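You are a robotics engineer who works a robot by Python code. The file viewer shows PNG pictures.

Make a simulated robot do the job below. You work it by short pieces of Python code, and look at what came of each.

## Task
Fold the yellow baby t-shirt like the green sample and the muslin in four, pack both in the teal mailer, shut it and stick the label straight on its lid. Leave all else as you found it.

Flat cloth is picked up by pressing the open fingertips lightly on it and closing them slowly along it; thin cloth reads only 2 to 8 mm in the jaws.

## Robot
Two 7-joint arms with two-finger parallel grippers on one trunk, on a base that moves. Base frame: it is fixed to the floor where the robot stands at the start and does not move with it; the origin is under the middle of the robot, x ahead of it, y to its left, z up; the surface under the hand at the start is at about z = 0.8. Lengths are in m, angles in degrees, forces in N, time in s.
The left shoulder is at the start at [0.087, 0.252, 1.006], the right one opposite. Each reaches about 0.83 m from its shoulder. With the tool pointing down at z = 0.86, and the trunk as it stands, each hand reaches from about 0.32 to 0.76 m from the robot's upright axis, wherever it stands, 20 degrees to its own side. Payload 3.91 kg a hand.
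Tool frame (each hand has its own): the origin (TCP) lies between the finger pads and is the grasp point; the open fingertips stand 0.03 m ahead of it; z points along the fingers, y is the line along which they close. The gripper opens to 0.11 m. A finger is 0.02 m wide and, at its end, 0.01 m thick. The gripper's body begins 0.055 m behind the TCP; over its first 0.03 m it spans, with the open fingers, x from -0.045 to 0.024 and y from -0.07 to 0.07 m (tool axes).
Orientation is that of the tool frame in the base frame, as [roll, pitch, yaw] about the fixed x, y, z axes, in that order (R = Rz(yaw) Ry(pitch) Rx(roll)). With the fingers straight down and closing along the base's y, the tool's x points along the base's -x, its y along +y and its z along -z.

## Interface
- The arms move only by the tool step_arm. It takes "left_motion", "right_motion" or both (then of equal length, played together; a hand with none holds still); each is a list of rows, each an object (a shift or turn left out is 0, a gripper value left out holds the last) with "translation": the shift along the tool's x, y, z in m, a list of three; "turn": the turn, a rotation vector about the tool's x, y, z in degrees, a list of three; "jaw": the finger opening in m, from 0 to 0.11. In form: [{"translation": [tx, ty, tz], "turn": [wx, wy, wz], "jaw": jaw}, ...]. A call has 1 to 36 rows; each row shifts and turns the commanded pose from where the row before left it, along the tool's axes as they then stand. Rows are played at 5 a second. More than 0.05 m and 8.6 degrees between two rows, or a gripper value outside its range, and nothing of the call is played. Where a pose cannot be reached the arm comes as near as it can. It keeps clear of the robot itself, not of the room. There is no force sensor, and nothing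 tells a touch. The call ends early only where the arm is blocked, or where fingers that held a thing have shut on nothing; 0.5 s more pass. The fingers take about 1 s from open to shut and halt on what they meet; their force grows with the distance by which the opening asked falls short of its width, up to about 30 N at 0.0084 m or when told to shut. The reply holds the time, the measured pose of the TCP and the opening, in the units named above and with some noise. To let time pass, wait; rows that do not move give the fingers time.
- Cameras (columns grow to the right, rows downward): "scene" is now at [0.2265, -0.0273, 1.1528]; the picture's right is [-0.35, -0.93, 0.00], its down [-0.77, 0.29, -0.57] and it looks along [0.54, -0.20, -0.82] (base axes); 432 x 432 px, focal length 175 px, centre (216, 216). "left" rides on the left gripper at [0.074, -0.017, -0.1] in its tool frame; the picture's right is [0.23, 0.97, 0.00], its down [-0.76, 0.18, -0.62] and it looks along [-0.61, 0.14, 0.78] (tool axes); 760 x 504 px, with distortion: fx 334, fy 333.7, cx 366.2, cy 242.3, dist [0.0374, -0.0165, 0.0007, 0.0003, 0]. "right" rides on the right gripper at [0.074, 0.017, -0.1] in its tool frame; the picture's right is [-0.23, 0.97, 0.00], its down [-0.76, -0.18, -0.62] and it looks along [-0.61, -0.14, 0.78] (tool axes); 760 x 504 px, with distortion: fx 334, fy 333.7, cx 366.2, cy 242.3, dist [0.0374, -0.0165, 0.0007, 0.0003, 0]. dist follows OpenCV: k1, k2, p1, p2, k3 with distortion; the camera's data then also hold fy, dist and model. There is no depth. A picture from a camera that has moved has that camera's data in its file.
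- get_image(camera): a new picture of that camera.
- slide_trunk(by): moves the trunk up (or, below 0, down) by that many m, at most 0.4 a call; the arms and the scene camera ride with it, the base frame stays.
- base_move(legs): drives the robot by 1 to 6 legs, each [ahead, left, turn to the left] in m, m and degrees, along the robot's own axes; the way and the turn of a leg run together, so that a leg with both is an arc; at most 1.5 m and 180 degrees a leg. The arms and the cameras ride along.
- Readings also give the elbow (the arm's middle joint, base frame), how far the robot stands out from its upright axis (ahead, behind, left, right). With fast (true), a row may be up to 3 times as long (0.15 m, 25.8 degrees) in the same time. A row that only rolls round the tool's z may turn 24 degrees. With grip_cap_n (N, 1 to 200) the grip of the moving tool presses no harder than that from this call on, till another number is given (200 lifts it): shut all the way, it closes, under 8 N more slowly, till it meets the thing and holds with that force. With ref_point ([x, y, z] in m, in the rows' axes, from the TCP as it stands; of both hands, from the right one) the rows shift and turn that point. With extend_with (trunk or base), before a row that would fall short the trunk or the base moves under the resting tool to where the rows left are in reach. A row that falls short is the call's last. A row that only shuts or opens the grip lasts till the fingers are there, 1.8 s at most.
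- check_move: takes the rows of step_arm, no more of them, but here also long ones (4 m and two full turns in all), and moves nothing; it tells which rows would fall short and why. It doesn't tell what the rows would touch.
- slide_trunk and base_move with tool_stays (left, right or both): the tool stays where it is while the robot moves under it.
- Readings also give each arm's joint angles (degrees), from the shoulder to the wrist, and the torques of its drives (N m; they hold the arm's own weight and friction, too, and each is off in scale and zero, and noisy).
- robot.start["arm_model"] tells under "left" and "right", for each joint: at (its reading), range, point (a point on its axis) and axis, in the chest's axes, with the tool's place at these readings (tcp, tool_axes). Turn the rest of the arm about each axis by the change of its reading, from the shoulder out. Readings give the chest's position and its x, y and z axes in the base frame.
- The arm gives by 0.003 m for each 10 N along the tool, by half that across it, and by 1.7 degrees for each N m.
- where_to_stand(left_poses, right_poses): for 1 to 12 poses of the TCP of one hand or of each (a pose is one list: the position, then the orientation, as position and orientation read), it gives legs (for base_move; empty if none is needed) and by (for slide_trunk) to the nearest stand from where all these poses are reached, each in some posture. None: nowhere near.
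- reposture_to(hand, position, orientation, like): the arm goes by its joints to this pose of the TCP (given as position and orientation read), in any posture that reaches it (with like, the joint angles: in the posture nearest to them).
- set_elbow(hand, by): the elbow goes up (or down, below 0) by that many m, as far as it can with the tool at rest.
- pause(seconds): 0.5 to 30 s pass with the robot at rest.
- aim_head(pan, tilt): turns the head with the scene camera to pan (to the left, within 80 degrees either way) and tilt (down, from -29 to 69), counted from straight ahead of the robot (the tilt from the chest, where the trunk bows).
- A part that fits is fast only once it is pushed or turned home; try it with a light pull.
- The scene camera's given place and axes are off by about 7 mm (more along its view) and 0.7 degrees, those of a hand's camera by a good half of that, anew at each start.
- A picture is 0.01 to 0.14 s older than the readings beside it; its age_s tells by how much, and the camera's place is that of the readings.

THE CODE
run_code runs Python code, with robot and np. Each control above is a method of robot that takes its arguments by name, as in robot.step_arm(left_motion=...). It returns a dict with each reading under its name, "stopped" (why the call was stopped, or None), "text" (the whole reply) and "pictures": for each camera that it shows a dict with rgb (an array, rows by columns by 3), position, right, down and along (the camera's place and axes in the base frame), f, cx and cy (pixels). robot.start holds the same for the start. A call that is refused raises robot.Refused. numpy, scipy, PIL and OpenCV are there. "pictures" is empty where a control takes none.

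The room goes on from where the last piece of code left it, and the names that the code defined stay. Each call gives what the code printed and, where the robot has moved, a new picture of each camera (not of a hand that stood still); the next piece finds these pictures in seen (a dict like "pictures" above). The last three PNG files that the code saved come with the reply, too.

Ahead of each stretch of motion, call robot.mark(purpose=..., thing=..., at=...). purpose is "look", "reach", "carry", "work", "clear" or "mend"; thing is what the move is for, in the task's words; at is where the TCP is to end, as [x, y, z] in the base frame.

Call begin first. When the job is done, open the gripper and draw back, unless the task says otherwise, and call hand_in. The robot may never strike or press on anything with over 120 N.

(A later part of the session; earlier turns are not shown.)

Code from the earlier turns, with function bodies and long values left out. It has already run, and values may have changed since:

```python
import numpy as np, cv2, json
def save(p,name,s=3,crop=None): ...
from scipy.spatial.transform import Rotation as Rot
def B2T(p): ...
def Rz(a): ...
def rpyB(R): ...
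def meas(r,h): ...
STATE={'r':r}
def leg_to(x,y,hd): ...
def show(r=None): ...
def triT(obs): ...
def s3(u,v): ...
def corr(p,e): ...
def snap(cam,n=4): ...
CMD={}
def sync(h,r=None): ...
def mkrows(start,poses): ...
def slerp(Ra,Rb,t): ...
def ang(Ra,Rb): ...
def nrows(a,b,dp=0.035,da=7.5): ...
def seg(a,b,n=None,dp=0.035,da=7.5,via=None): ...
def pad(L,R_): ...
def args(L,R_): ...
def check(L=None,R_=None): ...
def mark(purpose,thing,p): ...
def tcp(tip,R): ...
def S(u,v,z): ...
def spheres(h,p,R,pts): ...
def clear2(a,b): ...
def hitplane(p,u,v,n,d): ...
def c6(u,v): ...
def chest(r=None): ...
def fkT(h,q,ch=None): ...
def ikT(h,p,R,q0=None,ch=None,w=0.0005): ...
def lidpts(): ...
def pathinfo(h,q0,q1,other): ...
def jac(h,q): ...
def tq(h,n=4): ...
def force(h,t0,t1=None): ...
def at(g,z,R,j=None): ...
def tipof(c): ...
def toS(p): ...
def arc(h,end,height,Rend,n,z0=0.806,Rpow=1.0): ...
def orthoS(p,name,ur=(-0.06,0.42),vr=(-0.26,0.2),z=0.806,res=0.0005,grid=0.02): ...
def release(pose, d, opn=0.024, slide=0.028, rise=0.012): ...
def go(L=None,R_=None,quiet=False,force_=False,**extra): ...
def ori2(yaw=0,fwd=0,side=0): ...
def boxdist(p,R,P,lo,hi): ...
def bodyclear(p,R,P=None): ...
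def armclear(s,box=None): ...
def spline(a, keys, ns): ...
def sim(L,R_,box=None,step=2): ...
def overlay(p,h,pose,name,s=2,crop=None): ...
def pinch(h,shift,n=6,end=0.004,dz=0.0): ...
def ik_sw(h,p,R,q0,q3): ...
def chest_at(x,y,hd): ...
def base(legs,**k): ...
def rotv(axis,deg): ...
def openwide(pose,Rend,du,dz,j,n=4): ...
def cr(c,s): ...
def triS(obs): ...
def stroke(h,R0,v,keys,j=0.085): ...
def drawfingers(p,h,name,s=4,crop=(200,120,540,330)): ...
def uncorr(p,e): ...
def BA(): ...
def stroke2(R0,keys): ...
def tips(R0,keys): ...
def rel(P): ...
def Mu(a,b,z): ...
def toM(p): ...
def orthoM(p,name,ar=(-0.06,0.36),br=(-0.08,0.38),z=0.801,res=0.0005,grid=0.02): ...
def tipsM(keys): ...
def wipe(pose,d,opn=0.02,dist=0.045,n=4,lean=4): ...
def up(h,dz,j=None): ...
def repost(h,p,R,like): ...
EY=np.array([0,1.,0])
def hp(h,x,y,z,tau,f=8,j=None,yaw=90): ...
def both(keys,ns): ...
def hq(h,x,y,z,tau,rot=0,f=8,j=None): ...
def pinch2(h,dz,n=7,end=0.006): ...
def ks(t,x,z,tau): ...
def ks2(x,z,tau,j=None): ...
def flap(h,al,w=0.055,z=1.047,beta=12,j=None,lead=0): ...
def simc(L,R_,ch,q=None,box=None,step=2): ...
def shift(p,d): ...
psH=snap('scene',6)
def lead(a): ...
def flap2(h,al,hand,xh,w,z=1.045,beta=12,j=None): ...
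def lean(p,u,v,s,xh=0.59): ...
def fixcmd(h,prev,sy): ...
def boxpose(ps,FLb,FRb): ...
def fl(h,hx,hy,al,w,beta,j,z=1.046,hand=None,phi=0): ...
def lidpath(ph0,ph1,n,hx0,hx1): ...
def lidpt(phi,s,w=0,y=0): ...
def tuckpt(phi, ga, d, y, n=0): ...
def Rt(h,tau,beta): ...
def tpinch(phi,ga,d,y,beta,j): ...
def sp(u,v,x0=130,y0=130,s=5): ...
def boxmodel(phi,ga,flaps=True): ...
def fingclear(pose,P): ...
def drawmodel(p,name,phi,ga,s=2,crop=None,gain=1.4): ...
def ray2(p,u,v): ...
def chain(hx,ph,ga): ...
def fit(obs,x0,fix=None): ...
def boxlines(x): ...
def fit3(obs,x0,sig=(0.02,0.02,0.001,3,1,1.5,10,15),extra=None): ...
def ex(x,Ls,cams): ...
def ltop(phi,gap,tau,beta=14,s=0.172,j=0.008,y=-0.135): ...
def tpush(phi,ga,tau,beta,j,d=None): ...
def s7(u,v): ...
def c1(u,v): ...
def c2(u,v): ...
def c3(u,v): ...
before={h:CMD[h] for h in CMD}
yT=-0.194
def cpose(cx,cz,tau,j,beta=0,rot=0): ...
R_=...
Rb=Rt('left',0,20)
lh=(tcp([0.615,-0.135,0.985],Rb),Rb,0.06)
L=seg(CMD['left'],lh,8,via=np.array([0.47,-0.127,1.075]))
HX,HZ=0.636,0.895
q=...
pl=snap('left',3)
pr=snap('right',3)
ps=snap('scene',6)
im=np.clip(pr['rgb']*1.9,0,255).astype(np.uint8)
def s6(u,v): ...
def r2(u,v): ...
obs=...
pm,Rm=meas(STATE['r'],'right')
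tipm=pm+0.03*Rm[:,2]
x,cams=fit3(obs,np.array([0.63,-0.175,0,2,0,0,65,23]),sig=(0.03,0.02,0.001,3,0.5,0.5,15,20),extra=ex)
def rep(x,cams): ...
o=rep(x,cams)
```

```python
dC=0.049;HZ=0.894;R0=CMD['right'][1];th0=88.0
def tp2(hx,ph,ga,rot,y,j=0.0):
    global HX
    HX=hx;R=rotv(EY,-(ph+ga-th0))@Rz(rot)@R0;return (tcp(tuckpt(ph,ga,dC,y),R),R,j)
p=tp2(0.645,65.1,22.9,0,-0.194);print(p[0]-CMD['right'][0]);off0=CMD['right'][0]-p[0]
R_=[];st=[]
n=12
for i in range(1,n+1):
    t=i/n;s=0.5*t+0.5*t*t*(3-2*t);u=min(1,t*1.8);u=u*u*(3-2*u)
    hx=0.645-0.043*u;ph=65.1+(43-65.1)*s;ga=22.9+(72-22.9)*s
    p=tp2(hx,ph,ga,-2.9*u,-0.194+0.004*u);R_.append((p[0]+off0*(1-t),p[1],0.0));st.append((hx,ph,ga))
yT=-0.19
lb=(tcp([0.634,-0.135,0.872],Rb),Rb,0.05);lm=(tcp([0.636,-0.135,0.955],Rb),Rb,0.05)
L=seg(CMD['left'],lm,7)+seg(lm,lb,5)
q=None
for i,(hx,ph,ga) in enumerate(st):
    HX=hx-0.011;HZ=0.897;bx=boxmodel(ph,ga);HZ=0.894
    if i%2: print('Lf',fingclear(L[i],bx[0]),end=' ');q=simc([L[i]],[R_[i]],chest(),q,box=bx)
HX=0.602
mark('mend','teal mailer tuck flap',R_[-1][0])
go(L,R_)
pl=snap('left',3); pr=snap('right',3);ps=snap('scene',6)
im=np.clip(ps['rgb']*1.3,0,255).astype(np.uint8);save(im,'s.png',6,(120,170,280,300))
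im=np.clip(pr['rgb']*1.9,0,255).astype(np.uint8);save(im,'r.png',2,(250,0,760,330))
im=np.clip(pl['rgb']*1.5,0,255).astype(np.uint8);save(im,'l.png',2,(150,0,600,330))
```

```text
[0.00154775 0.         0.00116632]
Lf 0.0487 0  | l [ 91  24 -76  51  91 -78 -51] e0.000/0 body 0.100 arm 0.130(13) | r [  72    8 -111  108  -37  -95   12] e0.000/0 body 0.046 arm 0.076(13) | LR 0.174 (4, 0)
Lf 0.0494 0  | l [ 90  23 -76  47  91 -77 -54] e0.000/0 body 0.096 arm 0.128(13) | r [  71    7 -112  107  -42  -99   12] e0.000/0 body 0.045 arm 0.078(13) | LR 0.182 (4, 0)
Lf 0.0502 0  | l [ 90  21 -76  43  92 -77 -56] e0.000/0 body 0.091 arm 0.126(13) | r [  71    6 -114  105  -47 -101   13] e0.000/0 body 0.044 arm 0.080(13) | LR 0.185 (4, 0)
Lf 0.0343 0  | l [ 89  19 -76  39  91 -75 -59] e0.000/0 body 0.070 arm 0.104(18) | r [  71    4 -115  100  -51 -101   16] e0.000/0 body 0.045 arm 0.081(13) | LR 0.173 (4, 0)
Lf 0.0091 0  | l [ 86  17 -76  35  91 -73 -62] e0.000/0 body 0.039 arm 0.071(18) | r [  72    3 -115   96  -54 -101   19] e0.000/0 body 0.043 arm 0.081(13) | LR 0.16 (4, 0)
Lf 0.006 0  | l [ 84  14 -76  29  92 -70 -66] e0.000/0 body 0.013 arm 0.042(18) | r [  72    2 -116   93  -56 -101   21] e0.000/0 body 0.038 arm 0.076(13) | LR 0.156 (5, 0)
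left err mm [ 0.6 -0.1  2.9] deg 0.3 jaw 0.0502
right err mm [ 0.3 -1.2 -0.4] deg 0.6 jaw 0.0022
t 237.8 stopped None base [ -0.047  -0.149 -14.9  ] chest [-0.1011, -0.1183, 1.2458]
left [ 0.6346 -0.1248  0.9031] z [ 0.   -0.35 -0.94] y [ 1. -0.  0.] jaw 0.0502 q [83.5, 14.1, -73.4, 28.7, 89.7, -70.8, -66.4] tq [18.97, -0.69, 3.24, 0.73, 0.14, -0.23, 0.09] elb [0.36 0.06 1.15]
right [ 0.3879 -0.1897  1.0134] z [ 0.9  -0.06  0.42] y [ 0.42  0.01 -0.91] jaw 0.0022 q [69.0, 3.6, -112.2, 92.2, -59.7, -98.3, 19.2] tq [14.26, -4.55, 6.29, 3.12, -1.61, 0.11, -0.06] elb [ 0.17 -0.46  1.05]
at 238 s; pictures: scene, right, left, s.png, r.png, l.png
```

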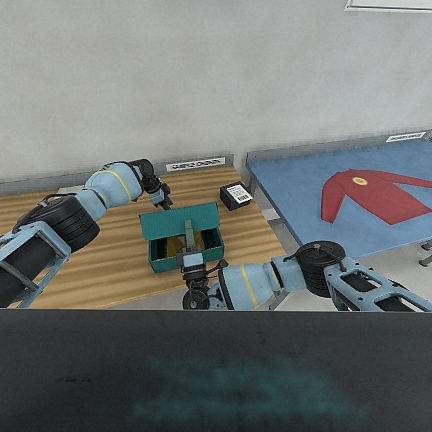

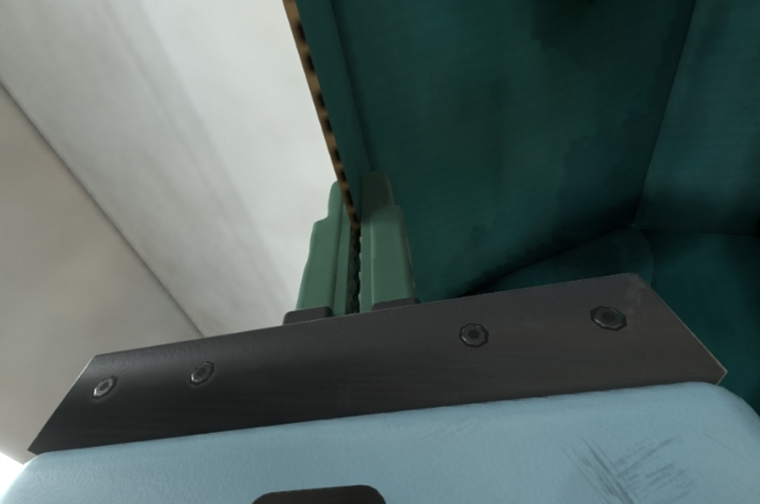

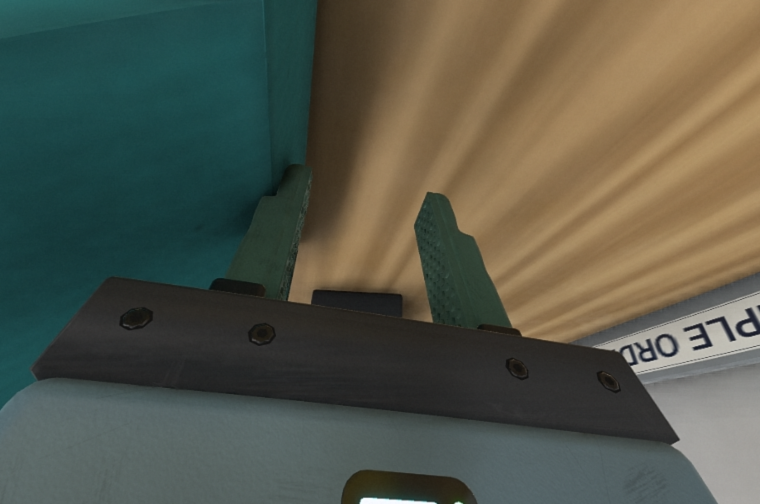

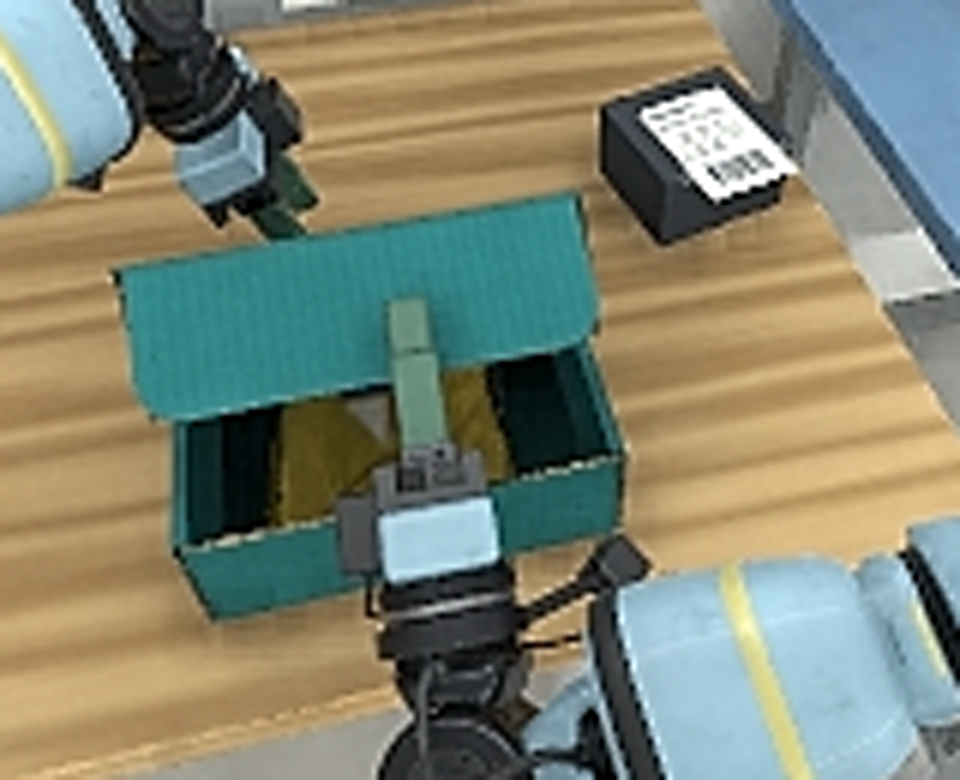

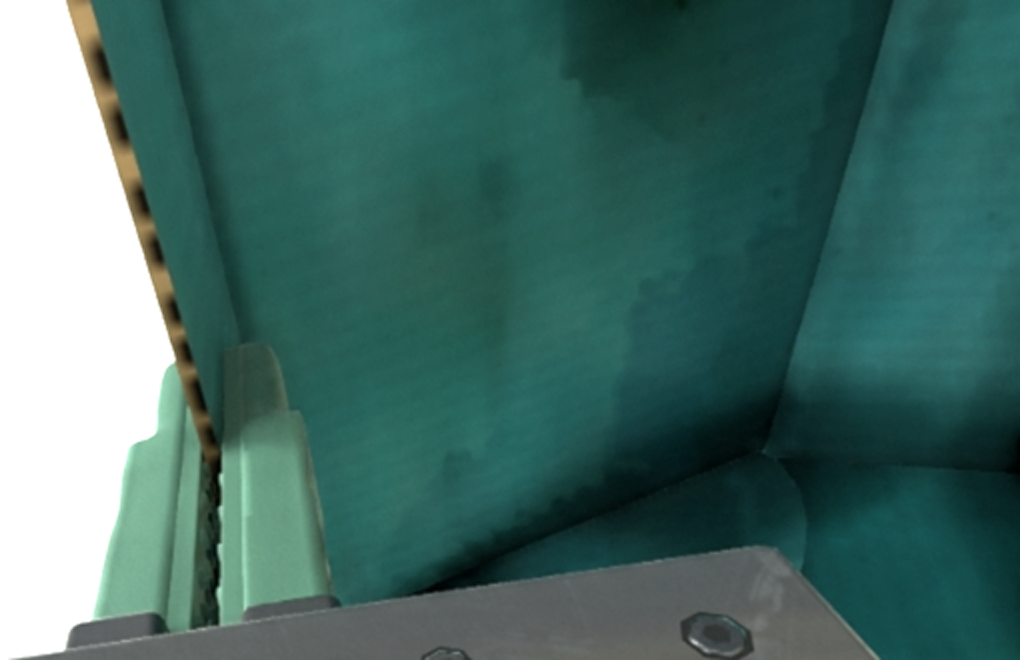

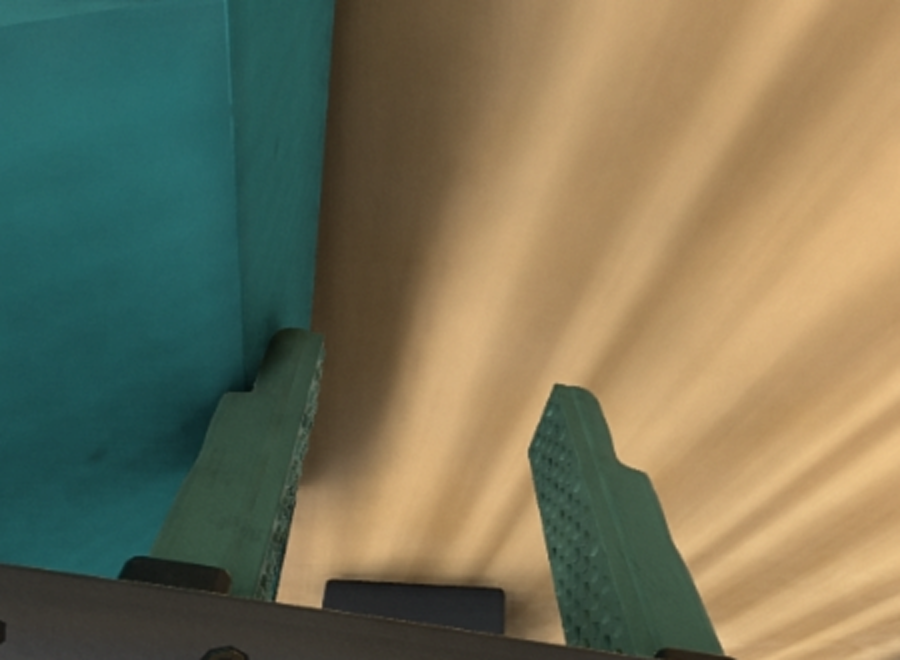

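```python
def l2(u,v): return (pl,150+(u+.5)/2-.5,(v+.5)/2-.5)
obs=[('r','edge',*r2(80,0)),('r','edge',*r2(152,245)),('r','edge',*r2(208,440)),('r','crease',*r2(165,0)),('r','crease',*r2(240,335)),('r','hinge',*r2(890,10)),('r','hinge',*r2(775,420)),('r','cornBL',*r2(800,460)),('r','cornBL',*r2(1010,473)),('r','lidL',*r2(750,455)),('r','lidL',*r2(420,590)),
 ('l','hinge',*l2(227,5)),('l','hinge',*l2(236,200)),('l','hinge',*l2(245,370)),('l','lidL',*l2(5,28)),('l','lidL',*l2(220,8)),('l','bfoot',*l2(334,5)),('l','bfoot',*l2(312,320)),
 ('s','crease',*s6(125,270)),('s','crease',*s6(570,195)),('s','edge',*s6(200,418)),('s','edge',*s6(560,348)),('s','wall',*s6(195,547)),('s','wall',*s6(610,459)),
 ('s','foot',*s6(225,619)),('s','foot',*s6(610,532)),('s','cornFL',*s6(173,551)),('s','cornFL',*s6(213,619)),('s','cornFR',*s6(627,460)),('s','cornFR',*s6(621,527)),('s','tuckL',*s6(121,290)),('s','tuckL',*s6(135,380)),('s','tuckR',*s6(583,205)),('s','tuckR',*s6(600,310))]
_bl=boxlines
def boxlines(x):
    Ls=_bl(x);p,e=Ls['foot'];Q=Rot.from_euler('xyz',[x[4],x[5],x[3]],degrees=True).as_matrix();Ls['bfoot']=(p+Q@[0.2135,0,0],e);return Ls
pm,Rm=meas(STATE['r'],'right');tipm=pm+0.03*Rm[:,2]
x,cams=fit3(obs,np.array([0.595,-0.172,0,0,0,0,43,72]),sig=(0.03,0.02,0.001,3,0.5,0.7,15,20),extra=ex)
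o=rep(x,cams);print(tipm,'d',np.linalg.norm(o['r']['crease']-tipm[[0,2]]))
pm_,Rm_=meas(STATE['r'],'left');print('left near pad tip',(pm_+Rm_@[0,-0.025,0.03]).round(4))
```

```text
box [ 0.5996 -0.1719  0.     -0.1708  0.3556 -0.4254 43.6123 70.2499]
l offset [-0.0021 -0.0013 -0.0019]
r offset [ 0.0054 -0.0008  0.0024]
s offset [-0.0032  0.0021  0.0002]
res [ 0.1  0.  -0.3  1.5  0.5  1.4 -0.6  0.4  1.4 -0.9 -1.3 -0.6 -0.4 -0.4
 -0.7  0.8  0.8  0.6  0.3 -0.6  0.9  0.4  0.9  1.1 -1.  -1.  -0.7 -1.6
  0.3 -0.1 -2.4 -0.4  2.4 -1.8]
l {'hinge': array([0.5969, 0.8904]), 'crease': array([0.4513, 1.041 ]), 'edge': array([0.3802, 1.0089]), 'wall': array([0.3864, 0.8889])}
r {'hinge': array([0.6042, 0.8944]), 'crease': array([0.4586, 1.045 ]), 'edge': array([0.3875, 1.0129]), 'wall': array([0.3937, 0.8928])}
s {'hinge': array([0.5956, 0.8922]), 'crease': array([0.45  , 1.0428]), 'edge': array([0.3789, 1.0107]), 'wall': array([0.3851, 0.8906])}
[ 0.4150286  -0.191477    1.02607229] d 0.04750499996804631
left near pad tip [ 0.6096 -0.1351  0.8749]
at 238 s; pictures: none, as the robot has not moved
```

```python
HX,HZ=0.6042,0.8944;dC=0.048;yT=-0.190
def tpush2(phi,ga,tau,j,d=None):
    R=rotv(EY,-(tau-88))@Rz(-2.9)@R0;t=np.radians(phi+ga);n=np.array([np.cos(t),0,np.sin(t)])
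    ext=max(-(R@[x,yy,0])@n for x in (-.009,.009) for yy in (0,-.005))
    c=tuckpt(phi,ga,d or dC,yT,0.00125+ext);return (tcp(c+R[:,1]*j/2,R),R,j)
path=[(43.6,73,113.5,0.010),(43.8,78,109.5,0.020),(44,84,104,0.031),(44.5,90,98,0.042),(45.5,96,91,0.048),(47,101,84,0.048),(49.5,104.5,77,0.048),(52.5,106.5,70,0.048),(56,107,63.5,0.048),(60,107,57.5,0.048),(63.5,107,53.5,0.048)]
R_=[tpush2(*p) for p in path]
print((R_[0][0]-CMD['right'][0]).round(4))
for p,r_ in zip(path,R_):
    bx=boxmodel(p[0],p[1]);pp,RR,j=r_
    print(p,'lower finger',round(boxdist(pp,RR,bx[0],(-0.011,j/2,-0.055),(0.011,j/2+0.011,0.03)),4),'body',bodyclear(pp,RR,bx[0]))
mark('work','teal mailer tuck flap',R_[-1][0])
go(None,R_)
pl=snap('left',3); pr=snap('right',3);ps=snap('scene',6)
im=np.clip(ps['rgb']*1.3,0,255).astype(np.uint8);save(im,'s.png',6,(120,170,280,300))
im=np.clip(pr['rgb']*1.6,0,255).astype(np.uint8);save(im,'r.png',2,(200,0,640,330))
```

```text
[ 0.0032  0.     -0.0046]
(43.6, 73, 113.5, 0.01) lower finger 0.0071 body 0.04
(43.8, 78, 109.5, 0.02) lower finger 0.0123 body 0.038
(44, 84, 104, 0.031) lower finger 0.0175 body 0.04
(44.5, 90, 98, 0.042) lower finger 0.0229 body 0.045
(45.5, 96, 91, 0.048) lower finger 0.0238 body 0.054
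(47, 101, 84, 0.048) lower finger 0.0203 body 0.065
(49.5, 104.5, 77, 0.048) lower finger 0.0184 body 0.076
(52.5, 106.5, 70, 0.048) lower finger 0.018 body 0.084
(56, 107, 63.5, 0.048) lower finger 0.0201 body 0.077
(60, 107, 57.5, 0.048) lower finger 0.0198 body 0.07
(63.5, 107, 53.5, 0.048) lower finger 0.0199 body 0.064
right err mm [-2.8  0.6  1.1] deg 0.7 jaw 0.0487
t 240.4 stopped None base [ -0.047  -0.149 -14.9  ] chest [-0.1013, -0.1179, 1.2457]
left [ 0.6343 -0.1246  0.9024] z [ 0.   -0.35 -0.94] y [ 1. -0.  0.] jaw 0.0502 q [83.4, 14.2, -73.4, 28.9, 89.6, -70.6, -66.2] tq [19.04, -0.32, 3.72, 1.51, 0.29, -0.11, 0.12] elb [0.36 0.06 1.14]
right [ 0.3638 -0.1878  0.9408] z [ 0.81 -0.04 -0.59] y [-0.59  0.   -0.81] jaw 0.0487 q [67.6, 8.5, -93.9, 110.0, 1.1, -91.7, -4.7] tq [12.84, -1.93, 6.93, 1.67, -0.55, -0.22, 0.0] elb [ 0.17 -0.49  1.05]
at 240 s; pictures: scene, right, s.png, r.png
```

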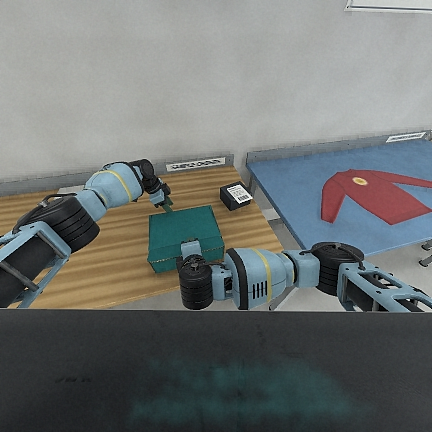

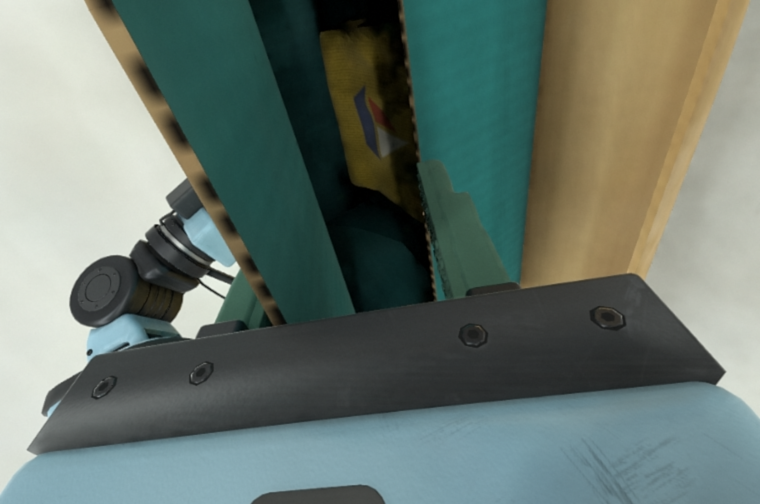

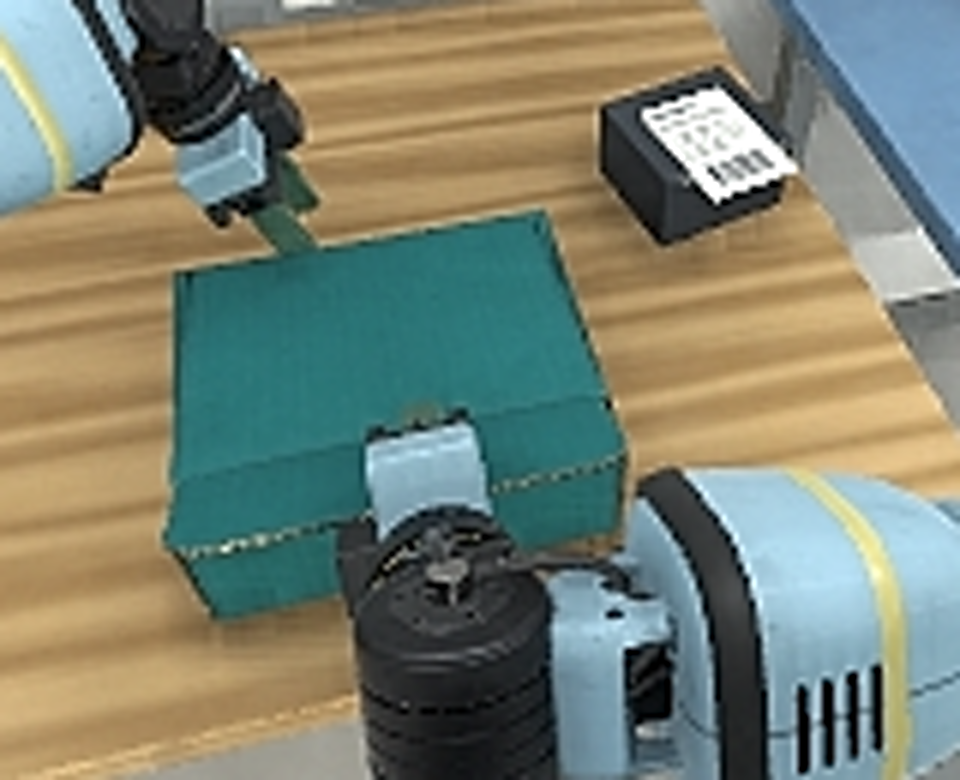

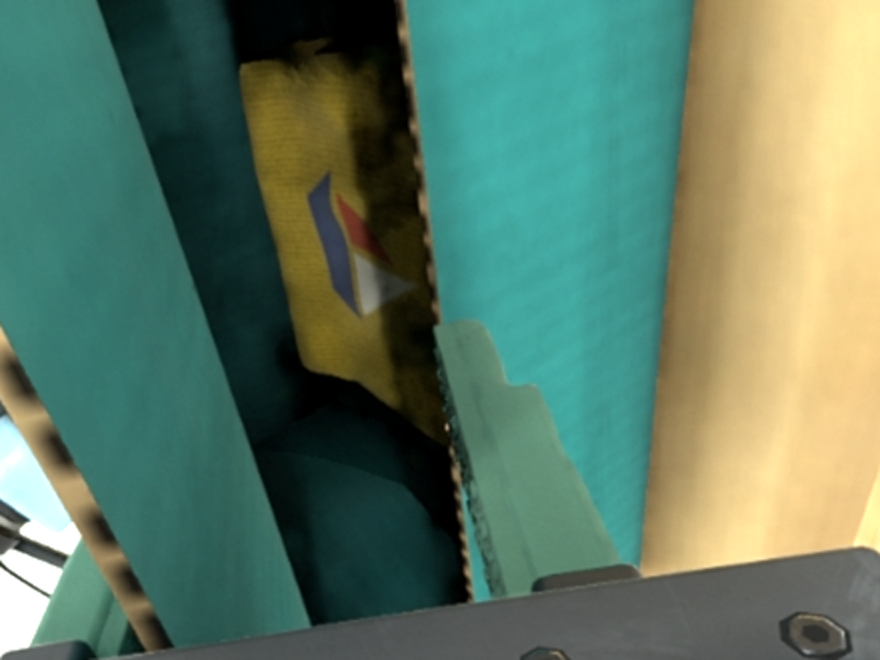

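```python
obs=[('r','edge',pr,100,5),('r','edge',pr,200,180),('r','edge',pr,277,320),('r','crease',pr,249,3),('r','crease',pr,300,150),('r','crease',pr,354,310),('r','wall',pr,402,5),('r','wall',pr,416,140),('r','wall',pr,434,295),('r','foot',pr,546,5),('r','foot',pr,520,280),
 ('s','hinge',*s6(190,270)),('s','hinge',*s6(535,211)),('s','crease',*s6(180,481)),('s','crease',*s6(600,397)),('s','edge',*s6(225,548)),('s','edge',*s6(590,466)),
 ('s','foot',*s6(225,619)),('s','foot',*s6(610,532)),('s','cornFL',*s6(213,619)),('s','cornFR',*s6(621,527)),('s','tuckL',*s6(172,490)),('s','tuckL',*s6(165,535)),('s','tuckR',*s6(611,405)),('s','tuckR',*s6(626,445))]
x,cams=fit3(obs,np.array([0.6,-0.172,0,0,0,0,72,0]),sig=(0.01,0.02,0.001,3,0.5,0.7,25,40))
o=rep(x,cams)
pm,Rm=meas(STATE['r'],'right');j=STATE['r']['right_grip_width'];print([(pm+Rm@[0,sg*j/2,z]).round(4) for sg in (-1,1) for z in (0.03,-0.045)])
print(B2T(np.array(pr['position'])))
im=np.clip(pl['rgb']*1.5,0,255).astype(np.uint8);save(im,'l.png',1.3)
im=np.clip(pr['rgb']*1.5,0,255).astype(np.uint8);save(im,'r.png',3,(80,100,400,360))
```

```text
box [ 6.00200e-01 -1.70100e-01 -1.00000e-04 -5.58000e-01  2.56000e-01
 -6.83600e-01  7.55515e+01 -1.71718e+01]
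r offset [ 0.0032 -0.     -0.0025]
s offset [-0.0032  0.0001  0.0002]
res [-0.3 -0.3 -0.7  1.2  0.9 -0.4  2.   0.6 -1.5  0.8 -2.4  1.6 -0.4  0.6
 -0.2  1.8 -0.9  0.3 -1.  -0.5  0.4 -2.4  0.7  3.  -1.6]
r {'hinge': array([0.6022, 0.8902]), 'crease': array([0.3987, 0.9401]), 'edge': array([0.3318, 0.9802]), 'wall': array([0.3917, 0.8877])}
s {'hinge': array([0.5957, 0.893 ]), 'crease': array([0.3923, 0.9428]), 'edge': array([0.3253, 0.9829]), 'wall': array([0.3853, 0.8905])}
[array([ 0.4023, -0.1891,  0.9428]), array([ 0.3418, -0.186 ,  0.987 ]), array([ 0.3736, -0.189 ,  0.9035]), array([ 0.3131, -0.186 ,  0.9476])]
[ 0.27351541 -0.25493919  0.98334339]
at 240 s; pictures: l.png, r.png
```

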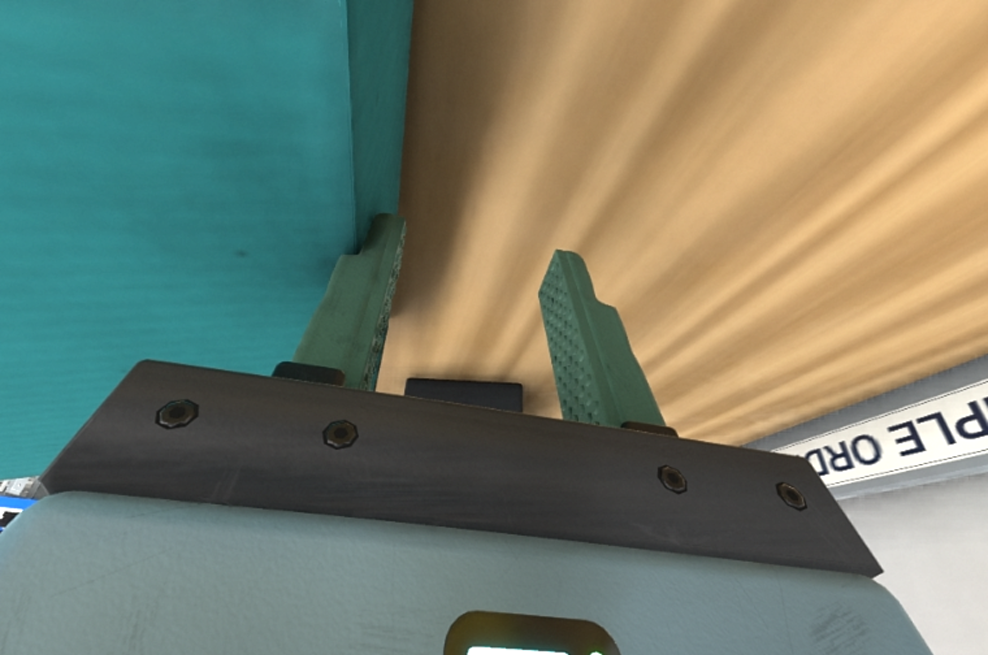

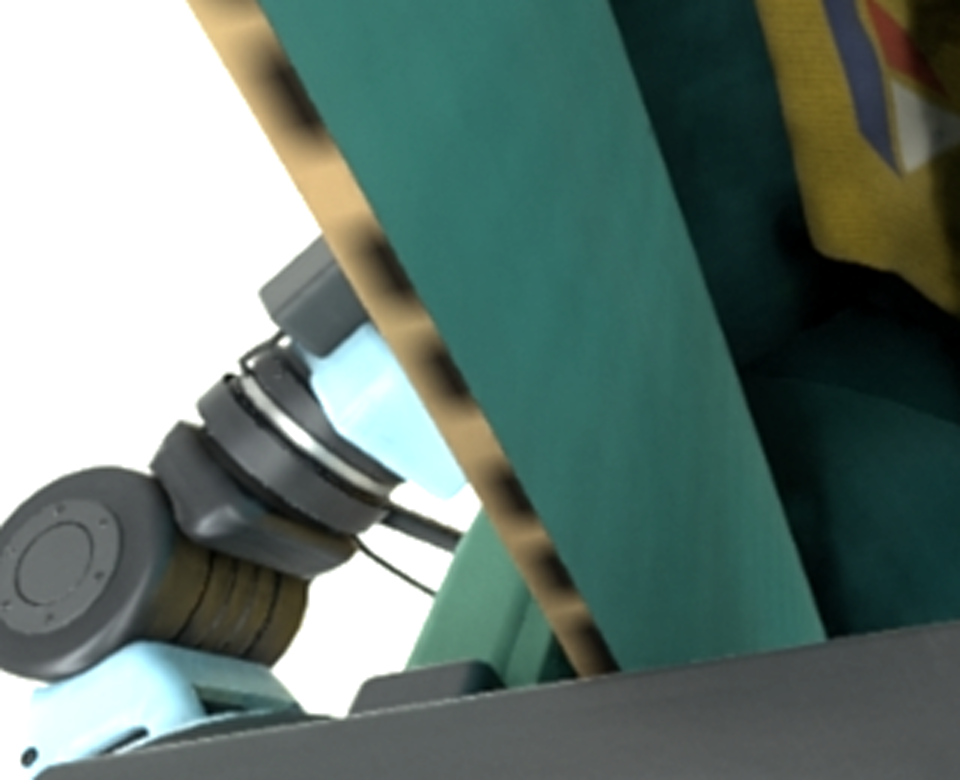

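```python
pts=[]
for uv in ((283,486),(250,478),(222,460),(198,435),(184,408),(610,486),(640,474),(670,447),(694,412)):
    X=hitplane(psH,130+(uv[0]+.5)/5-.5,110+(uv[1]+.5)/5-.5,[1,0,0],0.592);w=abs(X[1]+0.172)-0.116;pts.append((w,X[2]-0.891))
pts=np.array(pts);print(pts.round(3))
for ph in (28,30,33,36,40): print(ph,(pts[:,0]*np.sin(np.radians(ph))-pts[:,1]*np.cos(np.radians(ph))).round(4))
HX,HZ=0.6035,0.893;dC=0.052;yT=-0.19
rec=[cpose(*a) for a in ((0.392,0.951,55,0.048),(0.381,0.955,62,0.046),(0.370,0.956,70,0.041),(0.360,0.957,78,0.032),(0.357,0.965,84,0.021),(0.359,0.976,87,0.010),(0.362,0.984,88,0.0),(0.362,0.9855,88,0.0))]
for be in (0,12,22):
  print('beta',be)
  for ph,ga in ((36,95),(36,100),(34,100)):
    p=tpinch(ph,ga,dC,yT,be,0.003);bx=boxmodel(ph,ga);q=simc(None,[p],chest(),{'left':np.array(STATE['r']['left_joint angles']),'right':np.array([69,3.6,-112,92,-60,-98,19.])},box=bx)
    f=fkT('right',q['right']);s=spheres('right',*f);print('   wrist',f[2][5].round(3),'table clr',min(np.hypot(max(0.315-c[0],0),max(c[2]-0.8,0))-r for c,r in zip(*s)).round(3))
  seq=[tpinch(65,23,dC,yT,be,0),tpinch(55,45,dC,yT,be,0),tpinch(45,70,dC,yT,be,0),tpinch(38,90,dC,yT,be,0),tpinch(36,95,dC,yT,be,0),tpinch(36,100,dC,yT,be,0)]
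  check(None,rec+seq)
```

```text
[[0.014 0.006]
 [0.041 0.015]
 [0.061 0.035]
 [0.075 0.062]
 [0.081 0.089]
 [0.027 0.011]
 [0.05  0.025]
 [0.068 0.056]
 [0.079 0.092]]
28 [ 0.0013  0.0059 -0.0025 -0.0192 -0.0408  0.0031  0.001  -0.0171 -0.0441]
30 [ 0.0018  0.0074 -0.     -0.0159 -0.0368  0.0041  0.0029 -0.014  -0.0401]
33 [ 0.0026  0.0096  0.0036 -0.0108 -0.0307  0.0056  0.0059 -0.0095 -0.034 ]
36 [ 0.0034  0.0118  0.0073 -0.0057 -0.0246  0.0071  0.0088 -0.0049 -0.0279]
40 [ 0.0045  0.0147  0.0122  0.0011 -0.0163  0.0091  0.0126  0.0013 -0.0196]
beta 0
0  | r [  69   -2 -116   72  -70  -99   33] e0.000/0 body 0.012 arm 0.025(13) | LR 0.132 (5, 0)
   wrist [ 0.275 -0.19   0.884] table clr 0.043
0  | r [  68   -5 -118   64  -73 -101   37] e0.000/0 body 0.000 arm 0.008(13) | LR 0.128 (5, 0)
   wrist [ 0.291 -0.19   0.867] table clr 0.021
0  | r [  69   -4 -117   67  -71 -100   36] e0.000/0 body 0.001 arm 0.012(13) | LR 0.126 (5, 0)
   wrist [ 0.291 -0.19   0.878] table clr 0.031
CHECK: every row is in reach
beta 12
0  | r [  75    3 -121   77  -73  -93   35] e0.000/0 body 0.005 arm 0.022(13) | LR 0.133 (5, 0)
   wrist [ 0.279 -0.236  0.887] table clr 0.044
0  | r [  73    0 -123   70  -76  -96   38] e0.000/0 body 0.000 arm 0.007(13) | LR 0.129 (5, 0)
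   wrist [ 0.295 -0.236  0.87 ] table clr 0.023
0  | r [  74    1 -122   72  -75  -94   37] e0.000/0 body 0.001 arm 0.013(13) | LR 0.127 (5, 0)
   wrist [ 0.294 -0.236  0.881] table clr 0.034
CHECK: every row is in reach
beta 22
0  | r [  79    6 -126   80  -76  -87   38] e0.000/0 body 0.004 arm 0.031(14) | LR 0.134 (5, 0)
   wrist [ 0.287 -0.272  0.895] table clr 0.049
0  | r [  78    4 -127   73  -79  -91   41] e0.000/0 body 0.000 arm 0.015(14) | LR 0.13 (5, 0)
   wrist [ 0.303 -0.272  0.878] table clr 0.029
0  | r [  79    5 -126   75  -78  -89   40] e0.000/0 body 0.001 arm 0.020(14) | LR 0.127 (5, 0)
   wrist [ 0.302 -0.272  0.889] table clr 0.04
CHECK: every row is in reach
at 240 s; pictures: scene
```

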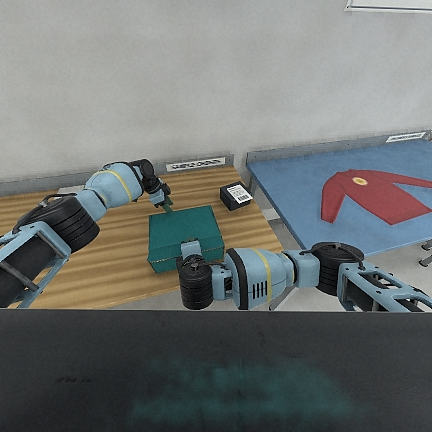

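```python
yT=-0.19
rec=[cpose(*a) for a in ((0.392,0.951,55,0.048),(0.381,0.955,62,0.046),(0.370,0.956,70,0.041),(0.360,0.957,78,0.032),(0.357,0.965,84,0.021),(0.359,0.976,87,0.010),(0.362,0.984,88,0.0),(0.362,0.9855,88,0.0),(0.362,0.9855,88,0.0))]
pL,RL,_=CMD['left']
L=[(pL+[0.004,0,0.001],RL,0.058),(pL+[0.0085,0,0.002],RL,0.067)];L+=[L[-1]]*7
mark('mend','teal mailer tuck flap',rec[-1][0])
go(L,rec)
pl=snap('left',3); pr=snap('right',3);ps=snap('scene',6)
im=np.clip(ps['rgb']*1.3,0,255).astype(np.uint8);save(im,'s.png',6,(120,170,280,300))
im=np.clip(pr['rgb']*1.9,0,255).astype(np.uint8);save(im,'r.png',2,(250,0,760,330))
im=np.clip(pl['rgb']*1.5,0,255).astype(np.uint8);save(im,'l.png',2,(150,0,600,330))
```

```text
left err mm [1.1 0.3 0.2] deg 0.1 jaw 0.0672
right err mm [ 0.6 -0.4 -0.2] deg 0.2 jaw 0.0022
t 242.4 stopped None base [ -0.047  -0.149 -14.9  ] chest [-0.1001, -0.1186, 1.2452]
left [ 0.6436 -0.1245  0.9024] z [-0.   -0.34 -0.94] y [ 1. -0. -0.] jaw 0.0672 q [86.1, 7.5, -75.8, 14.0, 94.2, -71.1, -74.3] tq [23.81, -0.75, 3.05, 0.8, 0.39, 0.17, 0.14] elb [0.35 0.02 1.16]
right [ 0.3326 -0.1904  0.9851] z [ 1.   -0.   -0.03] y [-0.03  0.   -1.  ] jaw 0.0022 q [66.9, 10.0, -108.7, 114.1, -39.2, -97.2, 5.9] tq [11.72, -3.38, 6.12, 3.99, -1.36, -0.15, -0.12] elb [ 0.16 -0.49  1.04]
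at 242 s; pictures: scene, right, left, s.png, r.png, l.png
```

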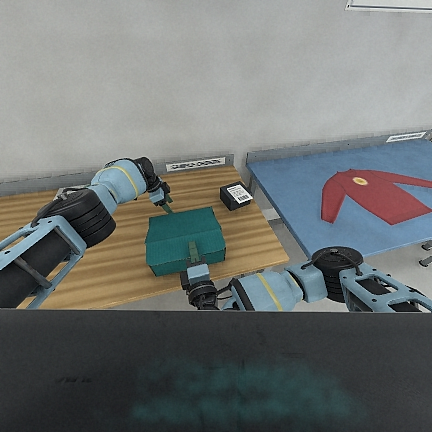

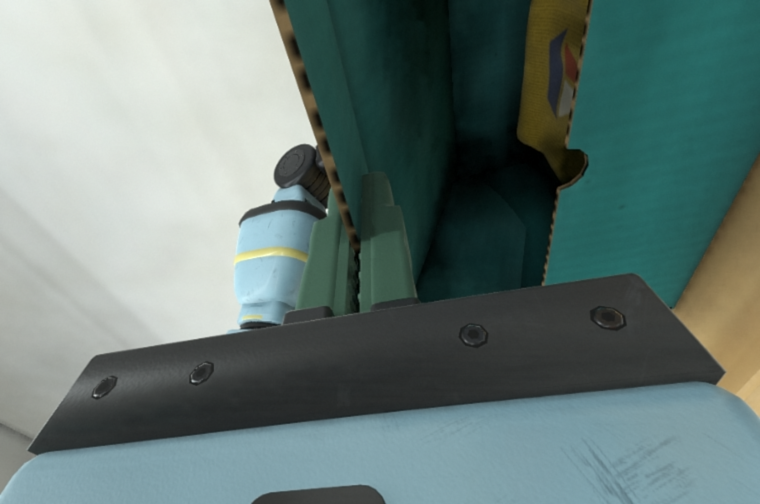

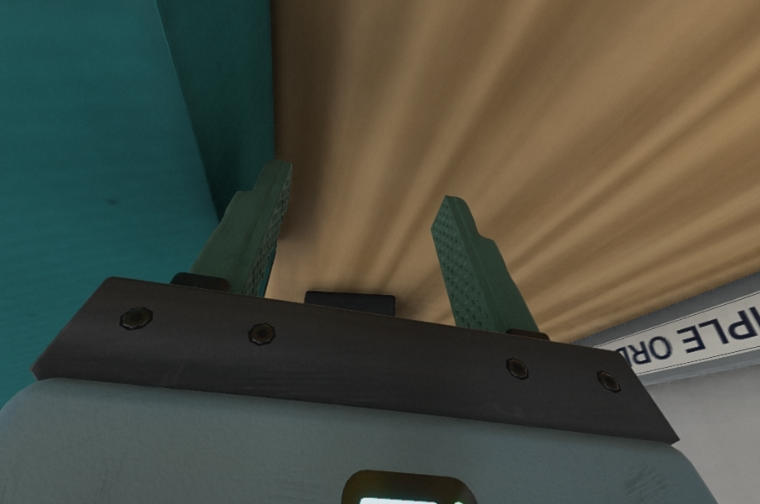

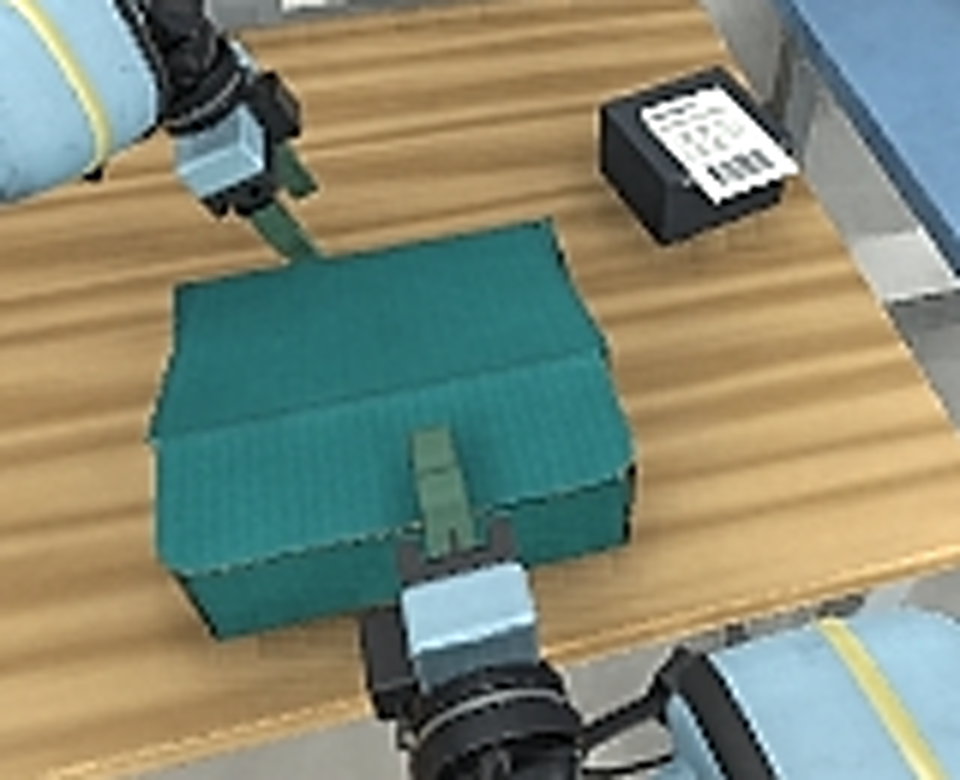

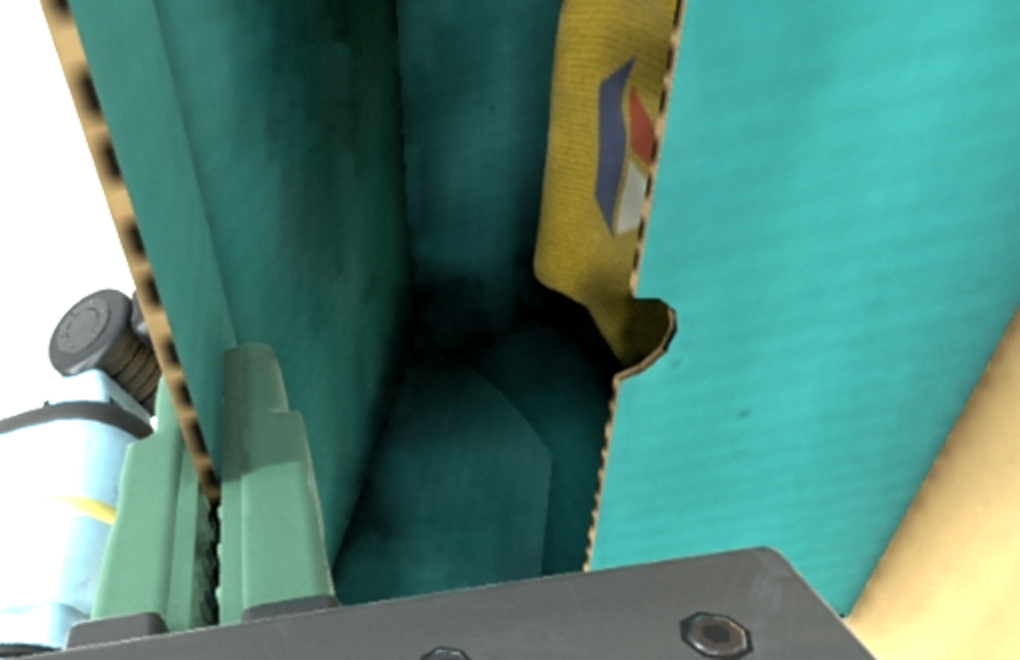

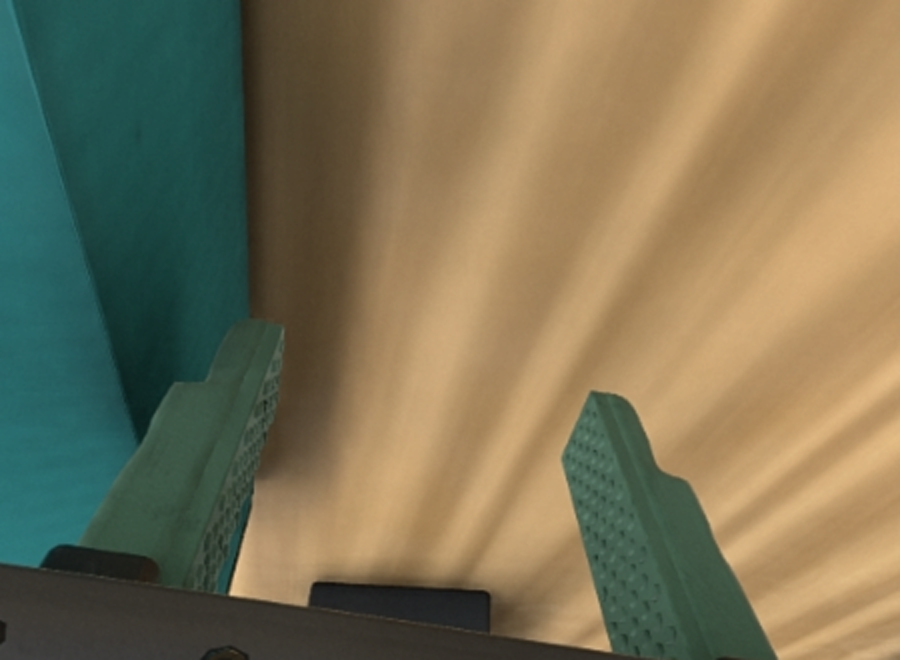

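```python
obs=[('r','edge',*r2(55,0)),('r','edge',*r2(140,280)),('r','edge',*r2(207,480)),('r','crease',*r2(152,0)),('r','crease',*r2(236,335)),('r','hinge',*r2(397,10)),('r','hinge',*r2(412,330)),
 ('r','wall',*r2(681,10)),('r','wall',*r2(637,275)),('r','wall',*r2(588,560)),('r','foot',*r2(1015,315)),('r','foot',*r2(846,612)),
 ('l','hinge',*l2(15,5)),('l','hinge',*l2(75,230)),('l','hinge',*l2(133,430)),('l','bfoot',*l2(241,5)),('l','bfoot',*l2(249,310)),
 ('s','hinge',*s6(190,283)),('s','hinge',*s6(540,218)),('s','crease',*s6(165,439)),('s','crease',*s6(595,356)),('s','edge',*s6(205,569)),('s','edge',*s6(595,477)),
 ('s','foot',*s6(230,637)),('s','foot',*s6(620,546)),('s','cornFL',*s6(217,637)),('s','cornFR',*s6(630,540)),('s','tuckL',*s6(154,460)),('s','tuckL',*s6(158,540)),('s','tuckR',*s6(606,365)),('s','tuckR',*s6(633,440))]
pm,Rm=meas(STATE['r'],'right');tipm=pm+0.03*Rm[:,2]
x,cams=fit3(obs,np.array([0.59,-0.172,0,0,0,0,65,23]),sig=(0.03,0.02,0.001,3,0.5,0.7,15,20),extra=ex)
o=rep(x,cams);print(tipm,'d',np.linalg.norm(o['r']['crease']-tipm[[0,2]]))
pm_,Rm_=meas(STATE['r'],'left');print('left near pad tip',(pm_+Rm_@[0,-0.0336,0.03]).round(4))
```

```text
box [ 5.89900e-01 -1.71700e-01 -3.00000e-04 -4.02100e-01 -1.21000e-01
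 -1.21860e+00  6.42865e+01  2.10586e+01]
l offset [-0.0044  0.     -0.0029]
r offset [ 0.0073 -0.0001 -0.0001]
s offset [-0.0029  0.     -0.0013]
res [ 0.5 -0.4 -0.4  0.1 -0.1  1.5 -1.8  2.2  1.4 -1.   0.9 -3.2 -0.7 -0.2
 -0.   0.4  0.7  1.9 -1.6  0.8  1.3  1.  -2.3  0.3 -0.7 -1.1 -1.1 -2.4
  0.7 -0.2 -0.2]
l {'hinge': array([0.5838, 0.8917]), 'crease': array([0.3931, 0.9786]), 'edge': array([0.3153, 0.9833]), 'wall': array([0.3733, 0.8873])}
r {'hinge': array([0.5951, 0.8947]), 'crease': array([0.4045, 0.9815]), 'edge': array([0.3266, 0.9862]), 'wall': array([0.3847, 0.8902])}
s {'hinge': array([0.5849, 0.8935]), 'crease': array([0.3943, 0.9804]), 'edge': array([0.3164, 0.985 ]), 'wall': array([0.3745, 0.889 ])}
[ 0.36257586 -0.19041612  0.98405302] d 0.04200180020477513
left near pad tip [ 0.61   -0.1347  0.8742]
at 242 s; pictures: none, as the robot has not moved
```

```python
HX,HZ=0.5951,0.8940;dC=0.0415;yT=-0.19;YC=-0.172
R0=CMD['right'][1]
def tp3(ph,ga,j=0.0):
    R=rotv(EY,-(ph+ga-88))@R0;return (tcp(tuckpt(ph,ga,dC,yT),R),R,j)
off0=CMD['right'][0]-tp3(64.3,23.7)[0];print(off0)
F=[];st=[];n=10
for i in range(1,n+1):
    t=i/n;s=0.5*t+0.5*t*t*(3-2*t);ph=64.3+(33.5-64.3)*min(1,s*1.08);ga=(88+(130.5-88)*s)-ph
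    p=tp3(ph,ga);F.append((p[0]+off0*(1-t),p[1],0.0));st.append((ph,ga))
def tpush3(phi,ga,tau,j,jc=None,d=None):
    R=rotv(EY,-(tau-88))@R0;t=np.radians(phi+ga);n=np.array([np.cos(t),0,np.sin(t)])
    ext=max(-(R@[0,yy,0])@n for yy in (0,-.006))
    c=tuckpt(phi,ga,d or dC,yT,0.00125+ext);return (tcp(c+R[:,1]*j/2,R),R,j if jc is None else jc)
path=[(33.5,100,128,0.010,0.008),(33.8,103,123.5,0.020,0.016),(34.3,105.5,118,0.030,0.026),(35.3,107,111.5,0.040,0.036),(37,107.5,104,0.049,0.046),(39.5,107.5,96.5,0.054,0.053),(42.5,107.5,89,0.054,0.054),(46,107.5,81.5,0.054,0.054),(50,107.5,74,0.054,0.054),(54.5,107.5,66.5,0.054,0.054),(59,107.5,60,0.054,0.054),(63,107.5,55,0.054,0.054)]
P=[tpush3(*p) for p in path]
pL,RL,_=CMD['left'];lb=(pL+[-0.0115,0,0.003],RL,0.067)
q=None
for (ph,ga),r_ in zip(st+[p[:2] for p in path],F+P):
    bx=boxmodel(ph,ga);pp,RR,j=r_;j=max(j,0.003)
    print(round(ph,1),round(ga,1),'lowf',round(boxdist(pp,RR,bx[0],(-0.011,j/2,-0.055),(0.011,j/2+0.011,0.03)),4),end=' ');q=simc(None,[r_],chest(),q,box=bx)
check([lb]*len(F+P),F+P)
```

```text
[-0.00289327  0.         -0.00204915]
62.2 28.5 lowf 0.0033 0  | r [  67   10 -110  113  -42  -97    7] e0.000/0 body 0.051 arm 0.080(13) | LR 0.163 (21, 4)
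59.2 35.2 lowf 0.003 0  | r [  68    9 -110  111  -45  -97    8] e0.000/0 body 0.051 arm 0.080(13) | LR 0.162 (21, 4)
55.7 43.2 lowf 0.0026 0  | r [  69    9 -111  108  -49  -97   10] e0.000/0 body 0.051 arm 0.079(13) | LR 0.161 (21, 4)
51.8 52.2 lowf 0.0023 0  | r [  69    8 -112  105  -52  -96   12] e0.000/0 body 0.051 arm 0.079(13) | LR 0.159 (21, 4)
47.7 61.6 lowf 0.002 0  | r [  70    7 -113  100  -56  -96   15] e0.000/0 body 0.050 arm 0.079(13) | LR 0.157 (21, 4)
43.5 71.0 lowf 0.0018 0  | r [  71    5 -113   95  -60  -96   19] e0.000/0 body 0.043 arm 0.078(13) | LR 0.149 (18, 0)
39.6 79.9 lowf 0.0016 0  | r [  71    4 -114   90  -63  -96   22] e0.000/0 body 0.035 arm 0.063(13) | LR 0.141 (18, 0)
36.1 87.9 lowf 0.0015 0  | r [  71    2 -114   84  -66  -96   26] e0.000/0 body 0.026 arm 0.046(13) | LR 0.134 (17, 0)
33.5 94.3 lowf 0.0015 0  | r [  71    0 -114   78  -68  -97   29] e0.000/0 body 0.022 arm 0.032(13) | LR 0.128 (17, 0)
33.5 97.0 lowf 0.0015 0  | r [  71   -1 -115   75  -70  -98   31] e0.000/0 body 0.015 arm 0.023(13) | LR 0.128 (17, 0)
33.5 100 lowf 0.0043 0  | r [  71    0 -115   76  -68  -96   31] e0.000/0 body 0.014 arm 0.024(13) | LR 0.127 (17, 0)
33.8 103 lowf 0.0084 0  | r [  71    1 -114   79  -65  -94   29] e0.000/0 body 0.017 arm 0.028(13) | LR 0.128 (17, 0)
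34.3 105.5 lowf 0.0133 0  | r [  71    2 -113   83  -61  -92   26] e0.000/0 body 0.017 arm 0.035(13) | LR 0.127 (5, 0)
35.3 107 lowf 0.0182 0  | r [  72    4 -112   88  -55  -90   23] e0.000/0 body 0.019 arm 0.046(13) | LR 0.127 (4, 0)
37 107.5 lowf 0.0228 0  | r [  72    5 -110   93  -49  -89   19] e0.000/0 body 0.024 arm 0.061(13) | LR 0.131 (4, 0)
39.5 107.5 lowf 0.0245 0  | r [  72    7 -109   99  -42  -88   15] e0.000/0 body 0.031 arm 0.077(13) | LR 0.137 (4, 0)
42.5 107.5 lowf 0.0215 0  | r [  72    8 -107  103  -34  -88   11] e0.000/0 body 0.047 arm 0.094(13) | LR 0.146 (4, 0)
46 107.5 lowf 0.0189 0  | r [  72    9 -105  107  -26  -89    7] e0.000/0 body 0.064 arm 0.102(13) | LR 0.145 (21, 4)
50 107.5 lowf 0.0176 0  | r [  72    9 -102  110  -18  -89    4] e0.000/0 body 0.081 arm 0.109(13) | LR 0.145 (21, 4)
54.5 107.5 lowf 0.0186 0  | r [  71   10 -100  112  -10  -90    2] e0.000/0 body 0.083 arm 0.117(13) | LR 0.146 (21, 5)
59 107.5 lowf 0.0202 0  | r [ 71  10 -98 113  -4 -90   0] e0.000/0 body 0.076 arm 0.122(13) | LR 0.147 (21, 5)
63 107.5 lowf 0.0219 0  | r [ 70  10 -97 113   1 -90  -1] e0.000/0 body 0.071 arm 0.120(12) | LR 0.15 (21, 5)
CHECK: every row is in reach
at 242 s; pictures: scene
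```

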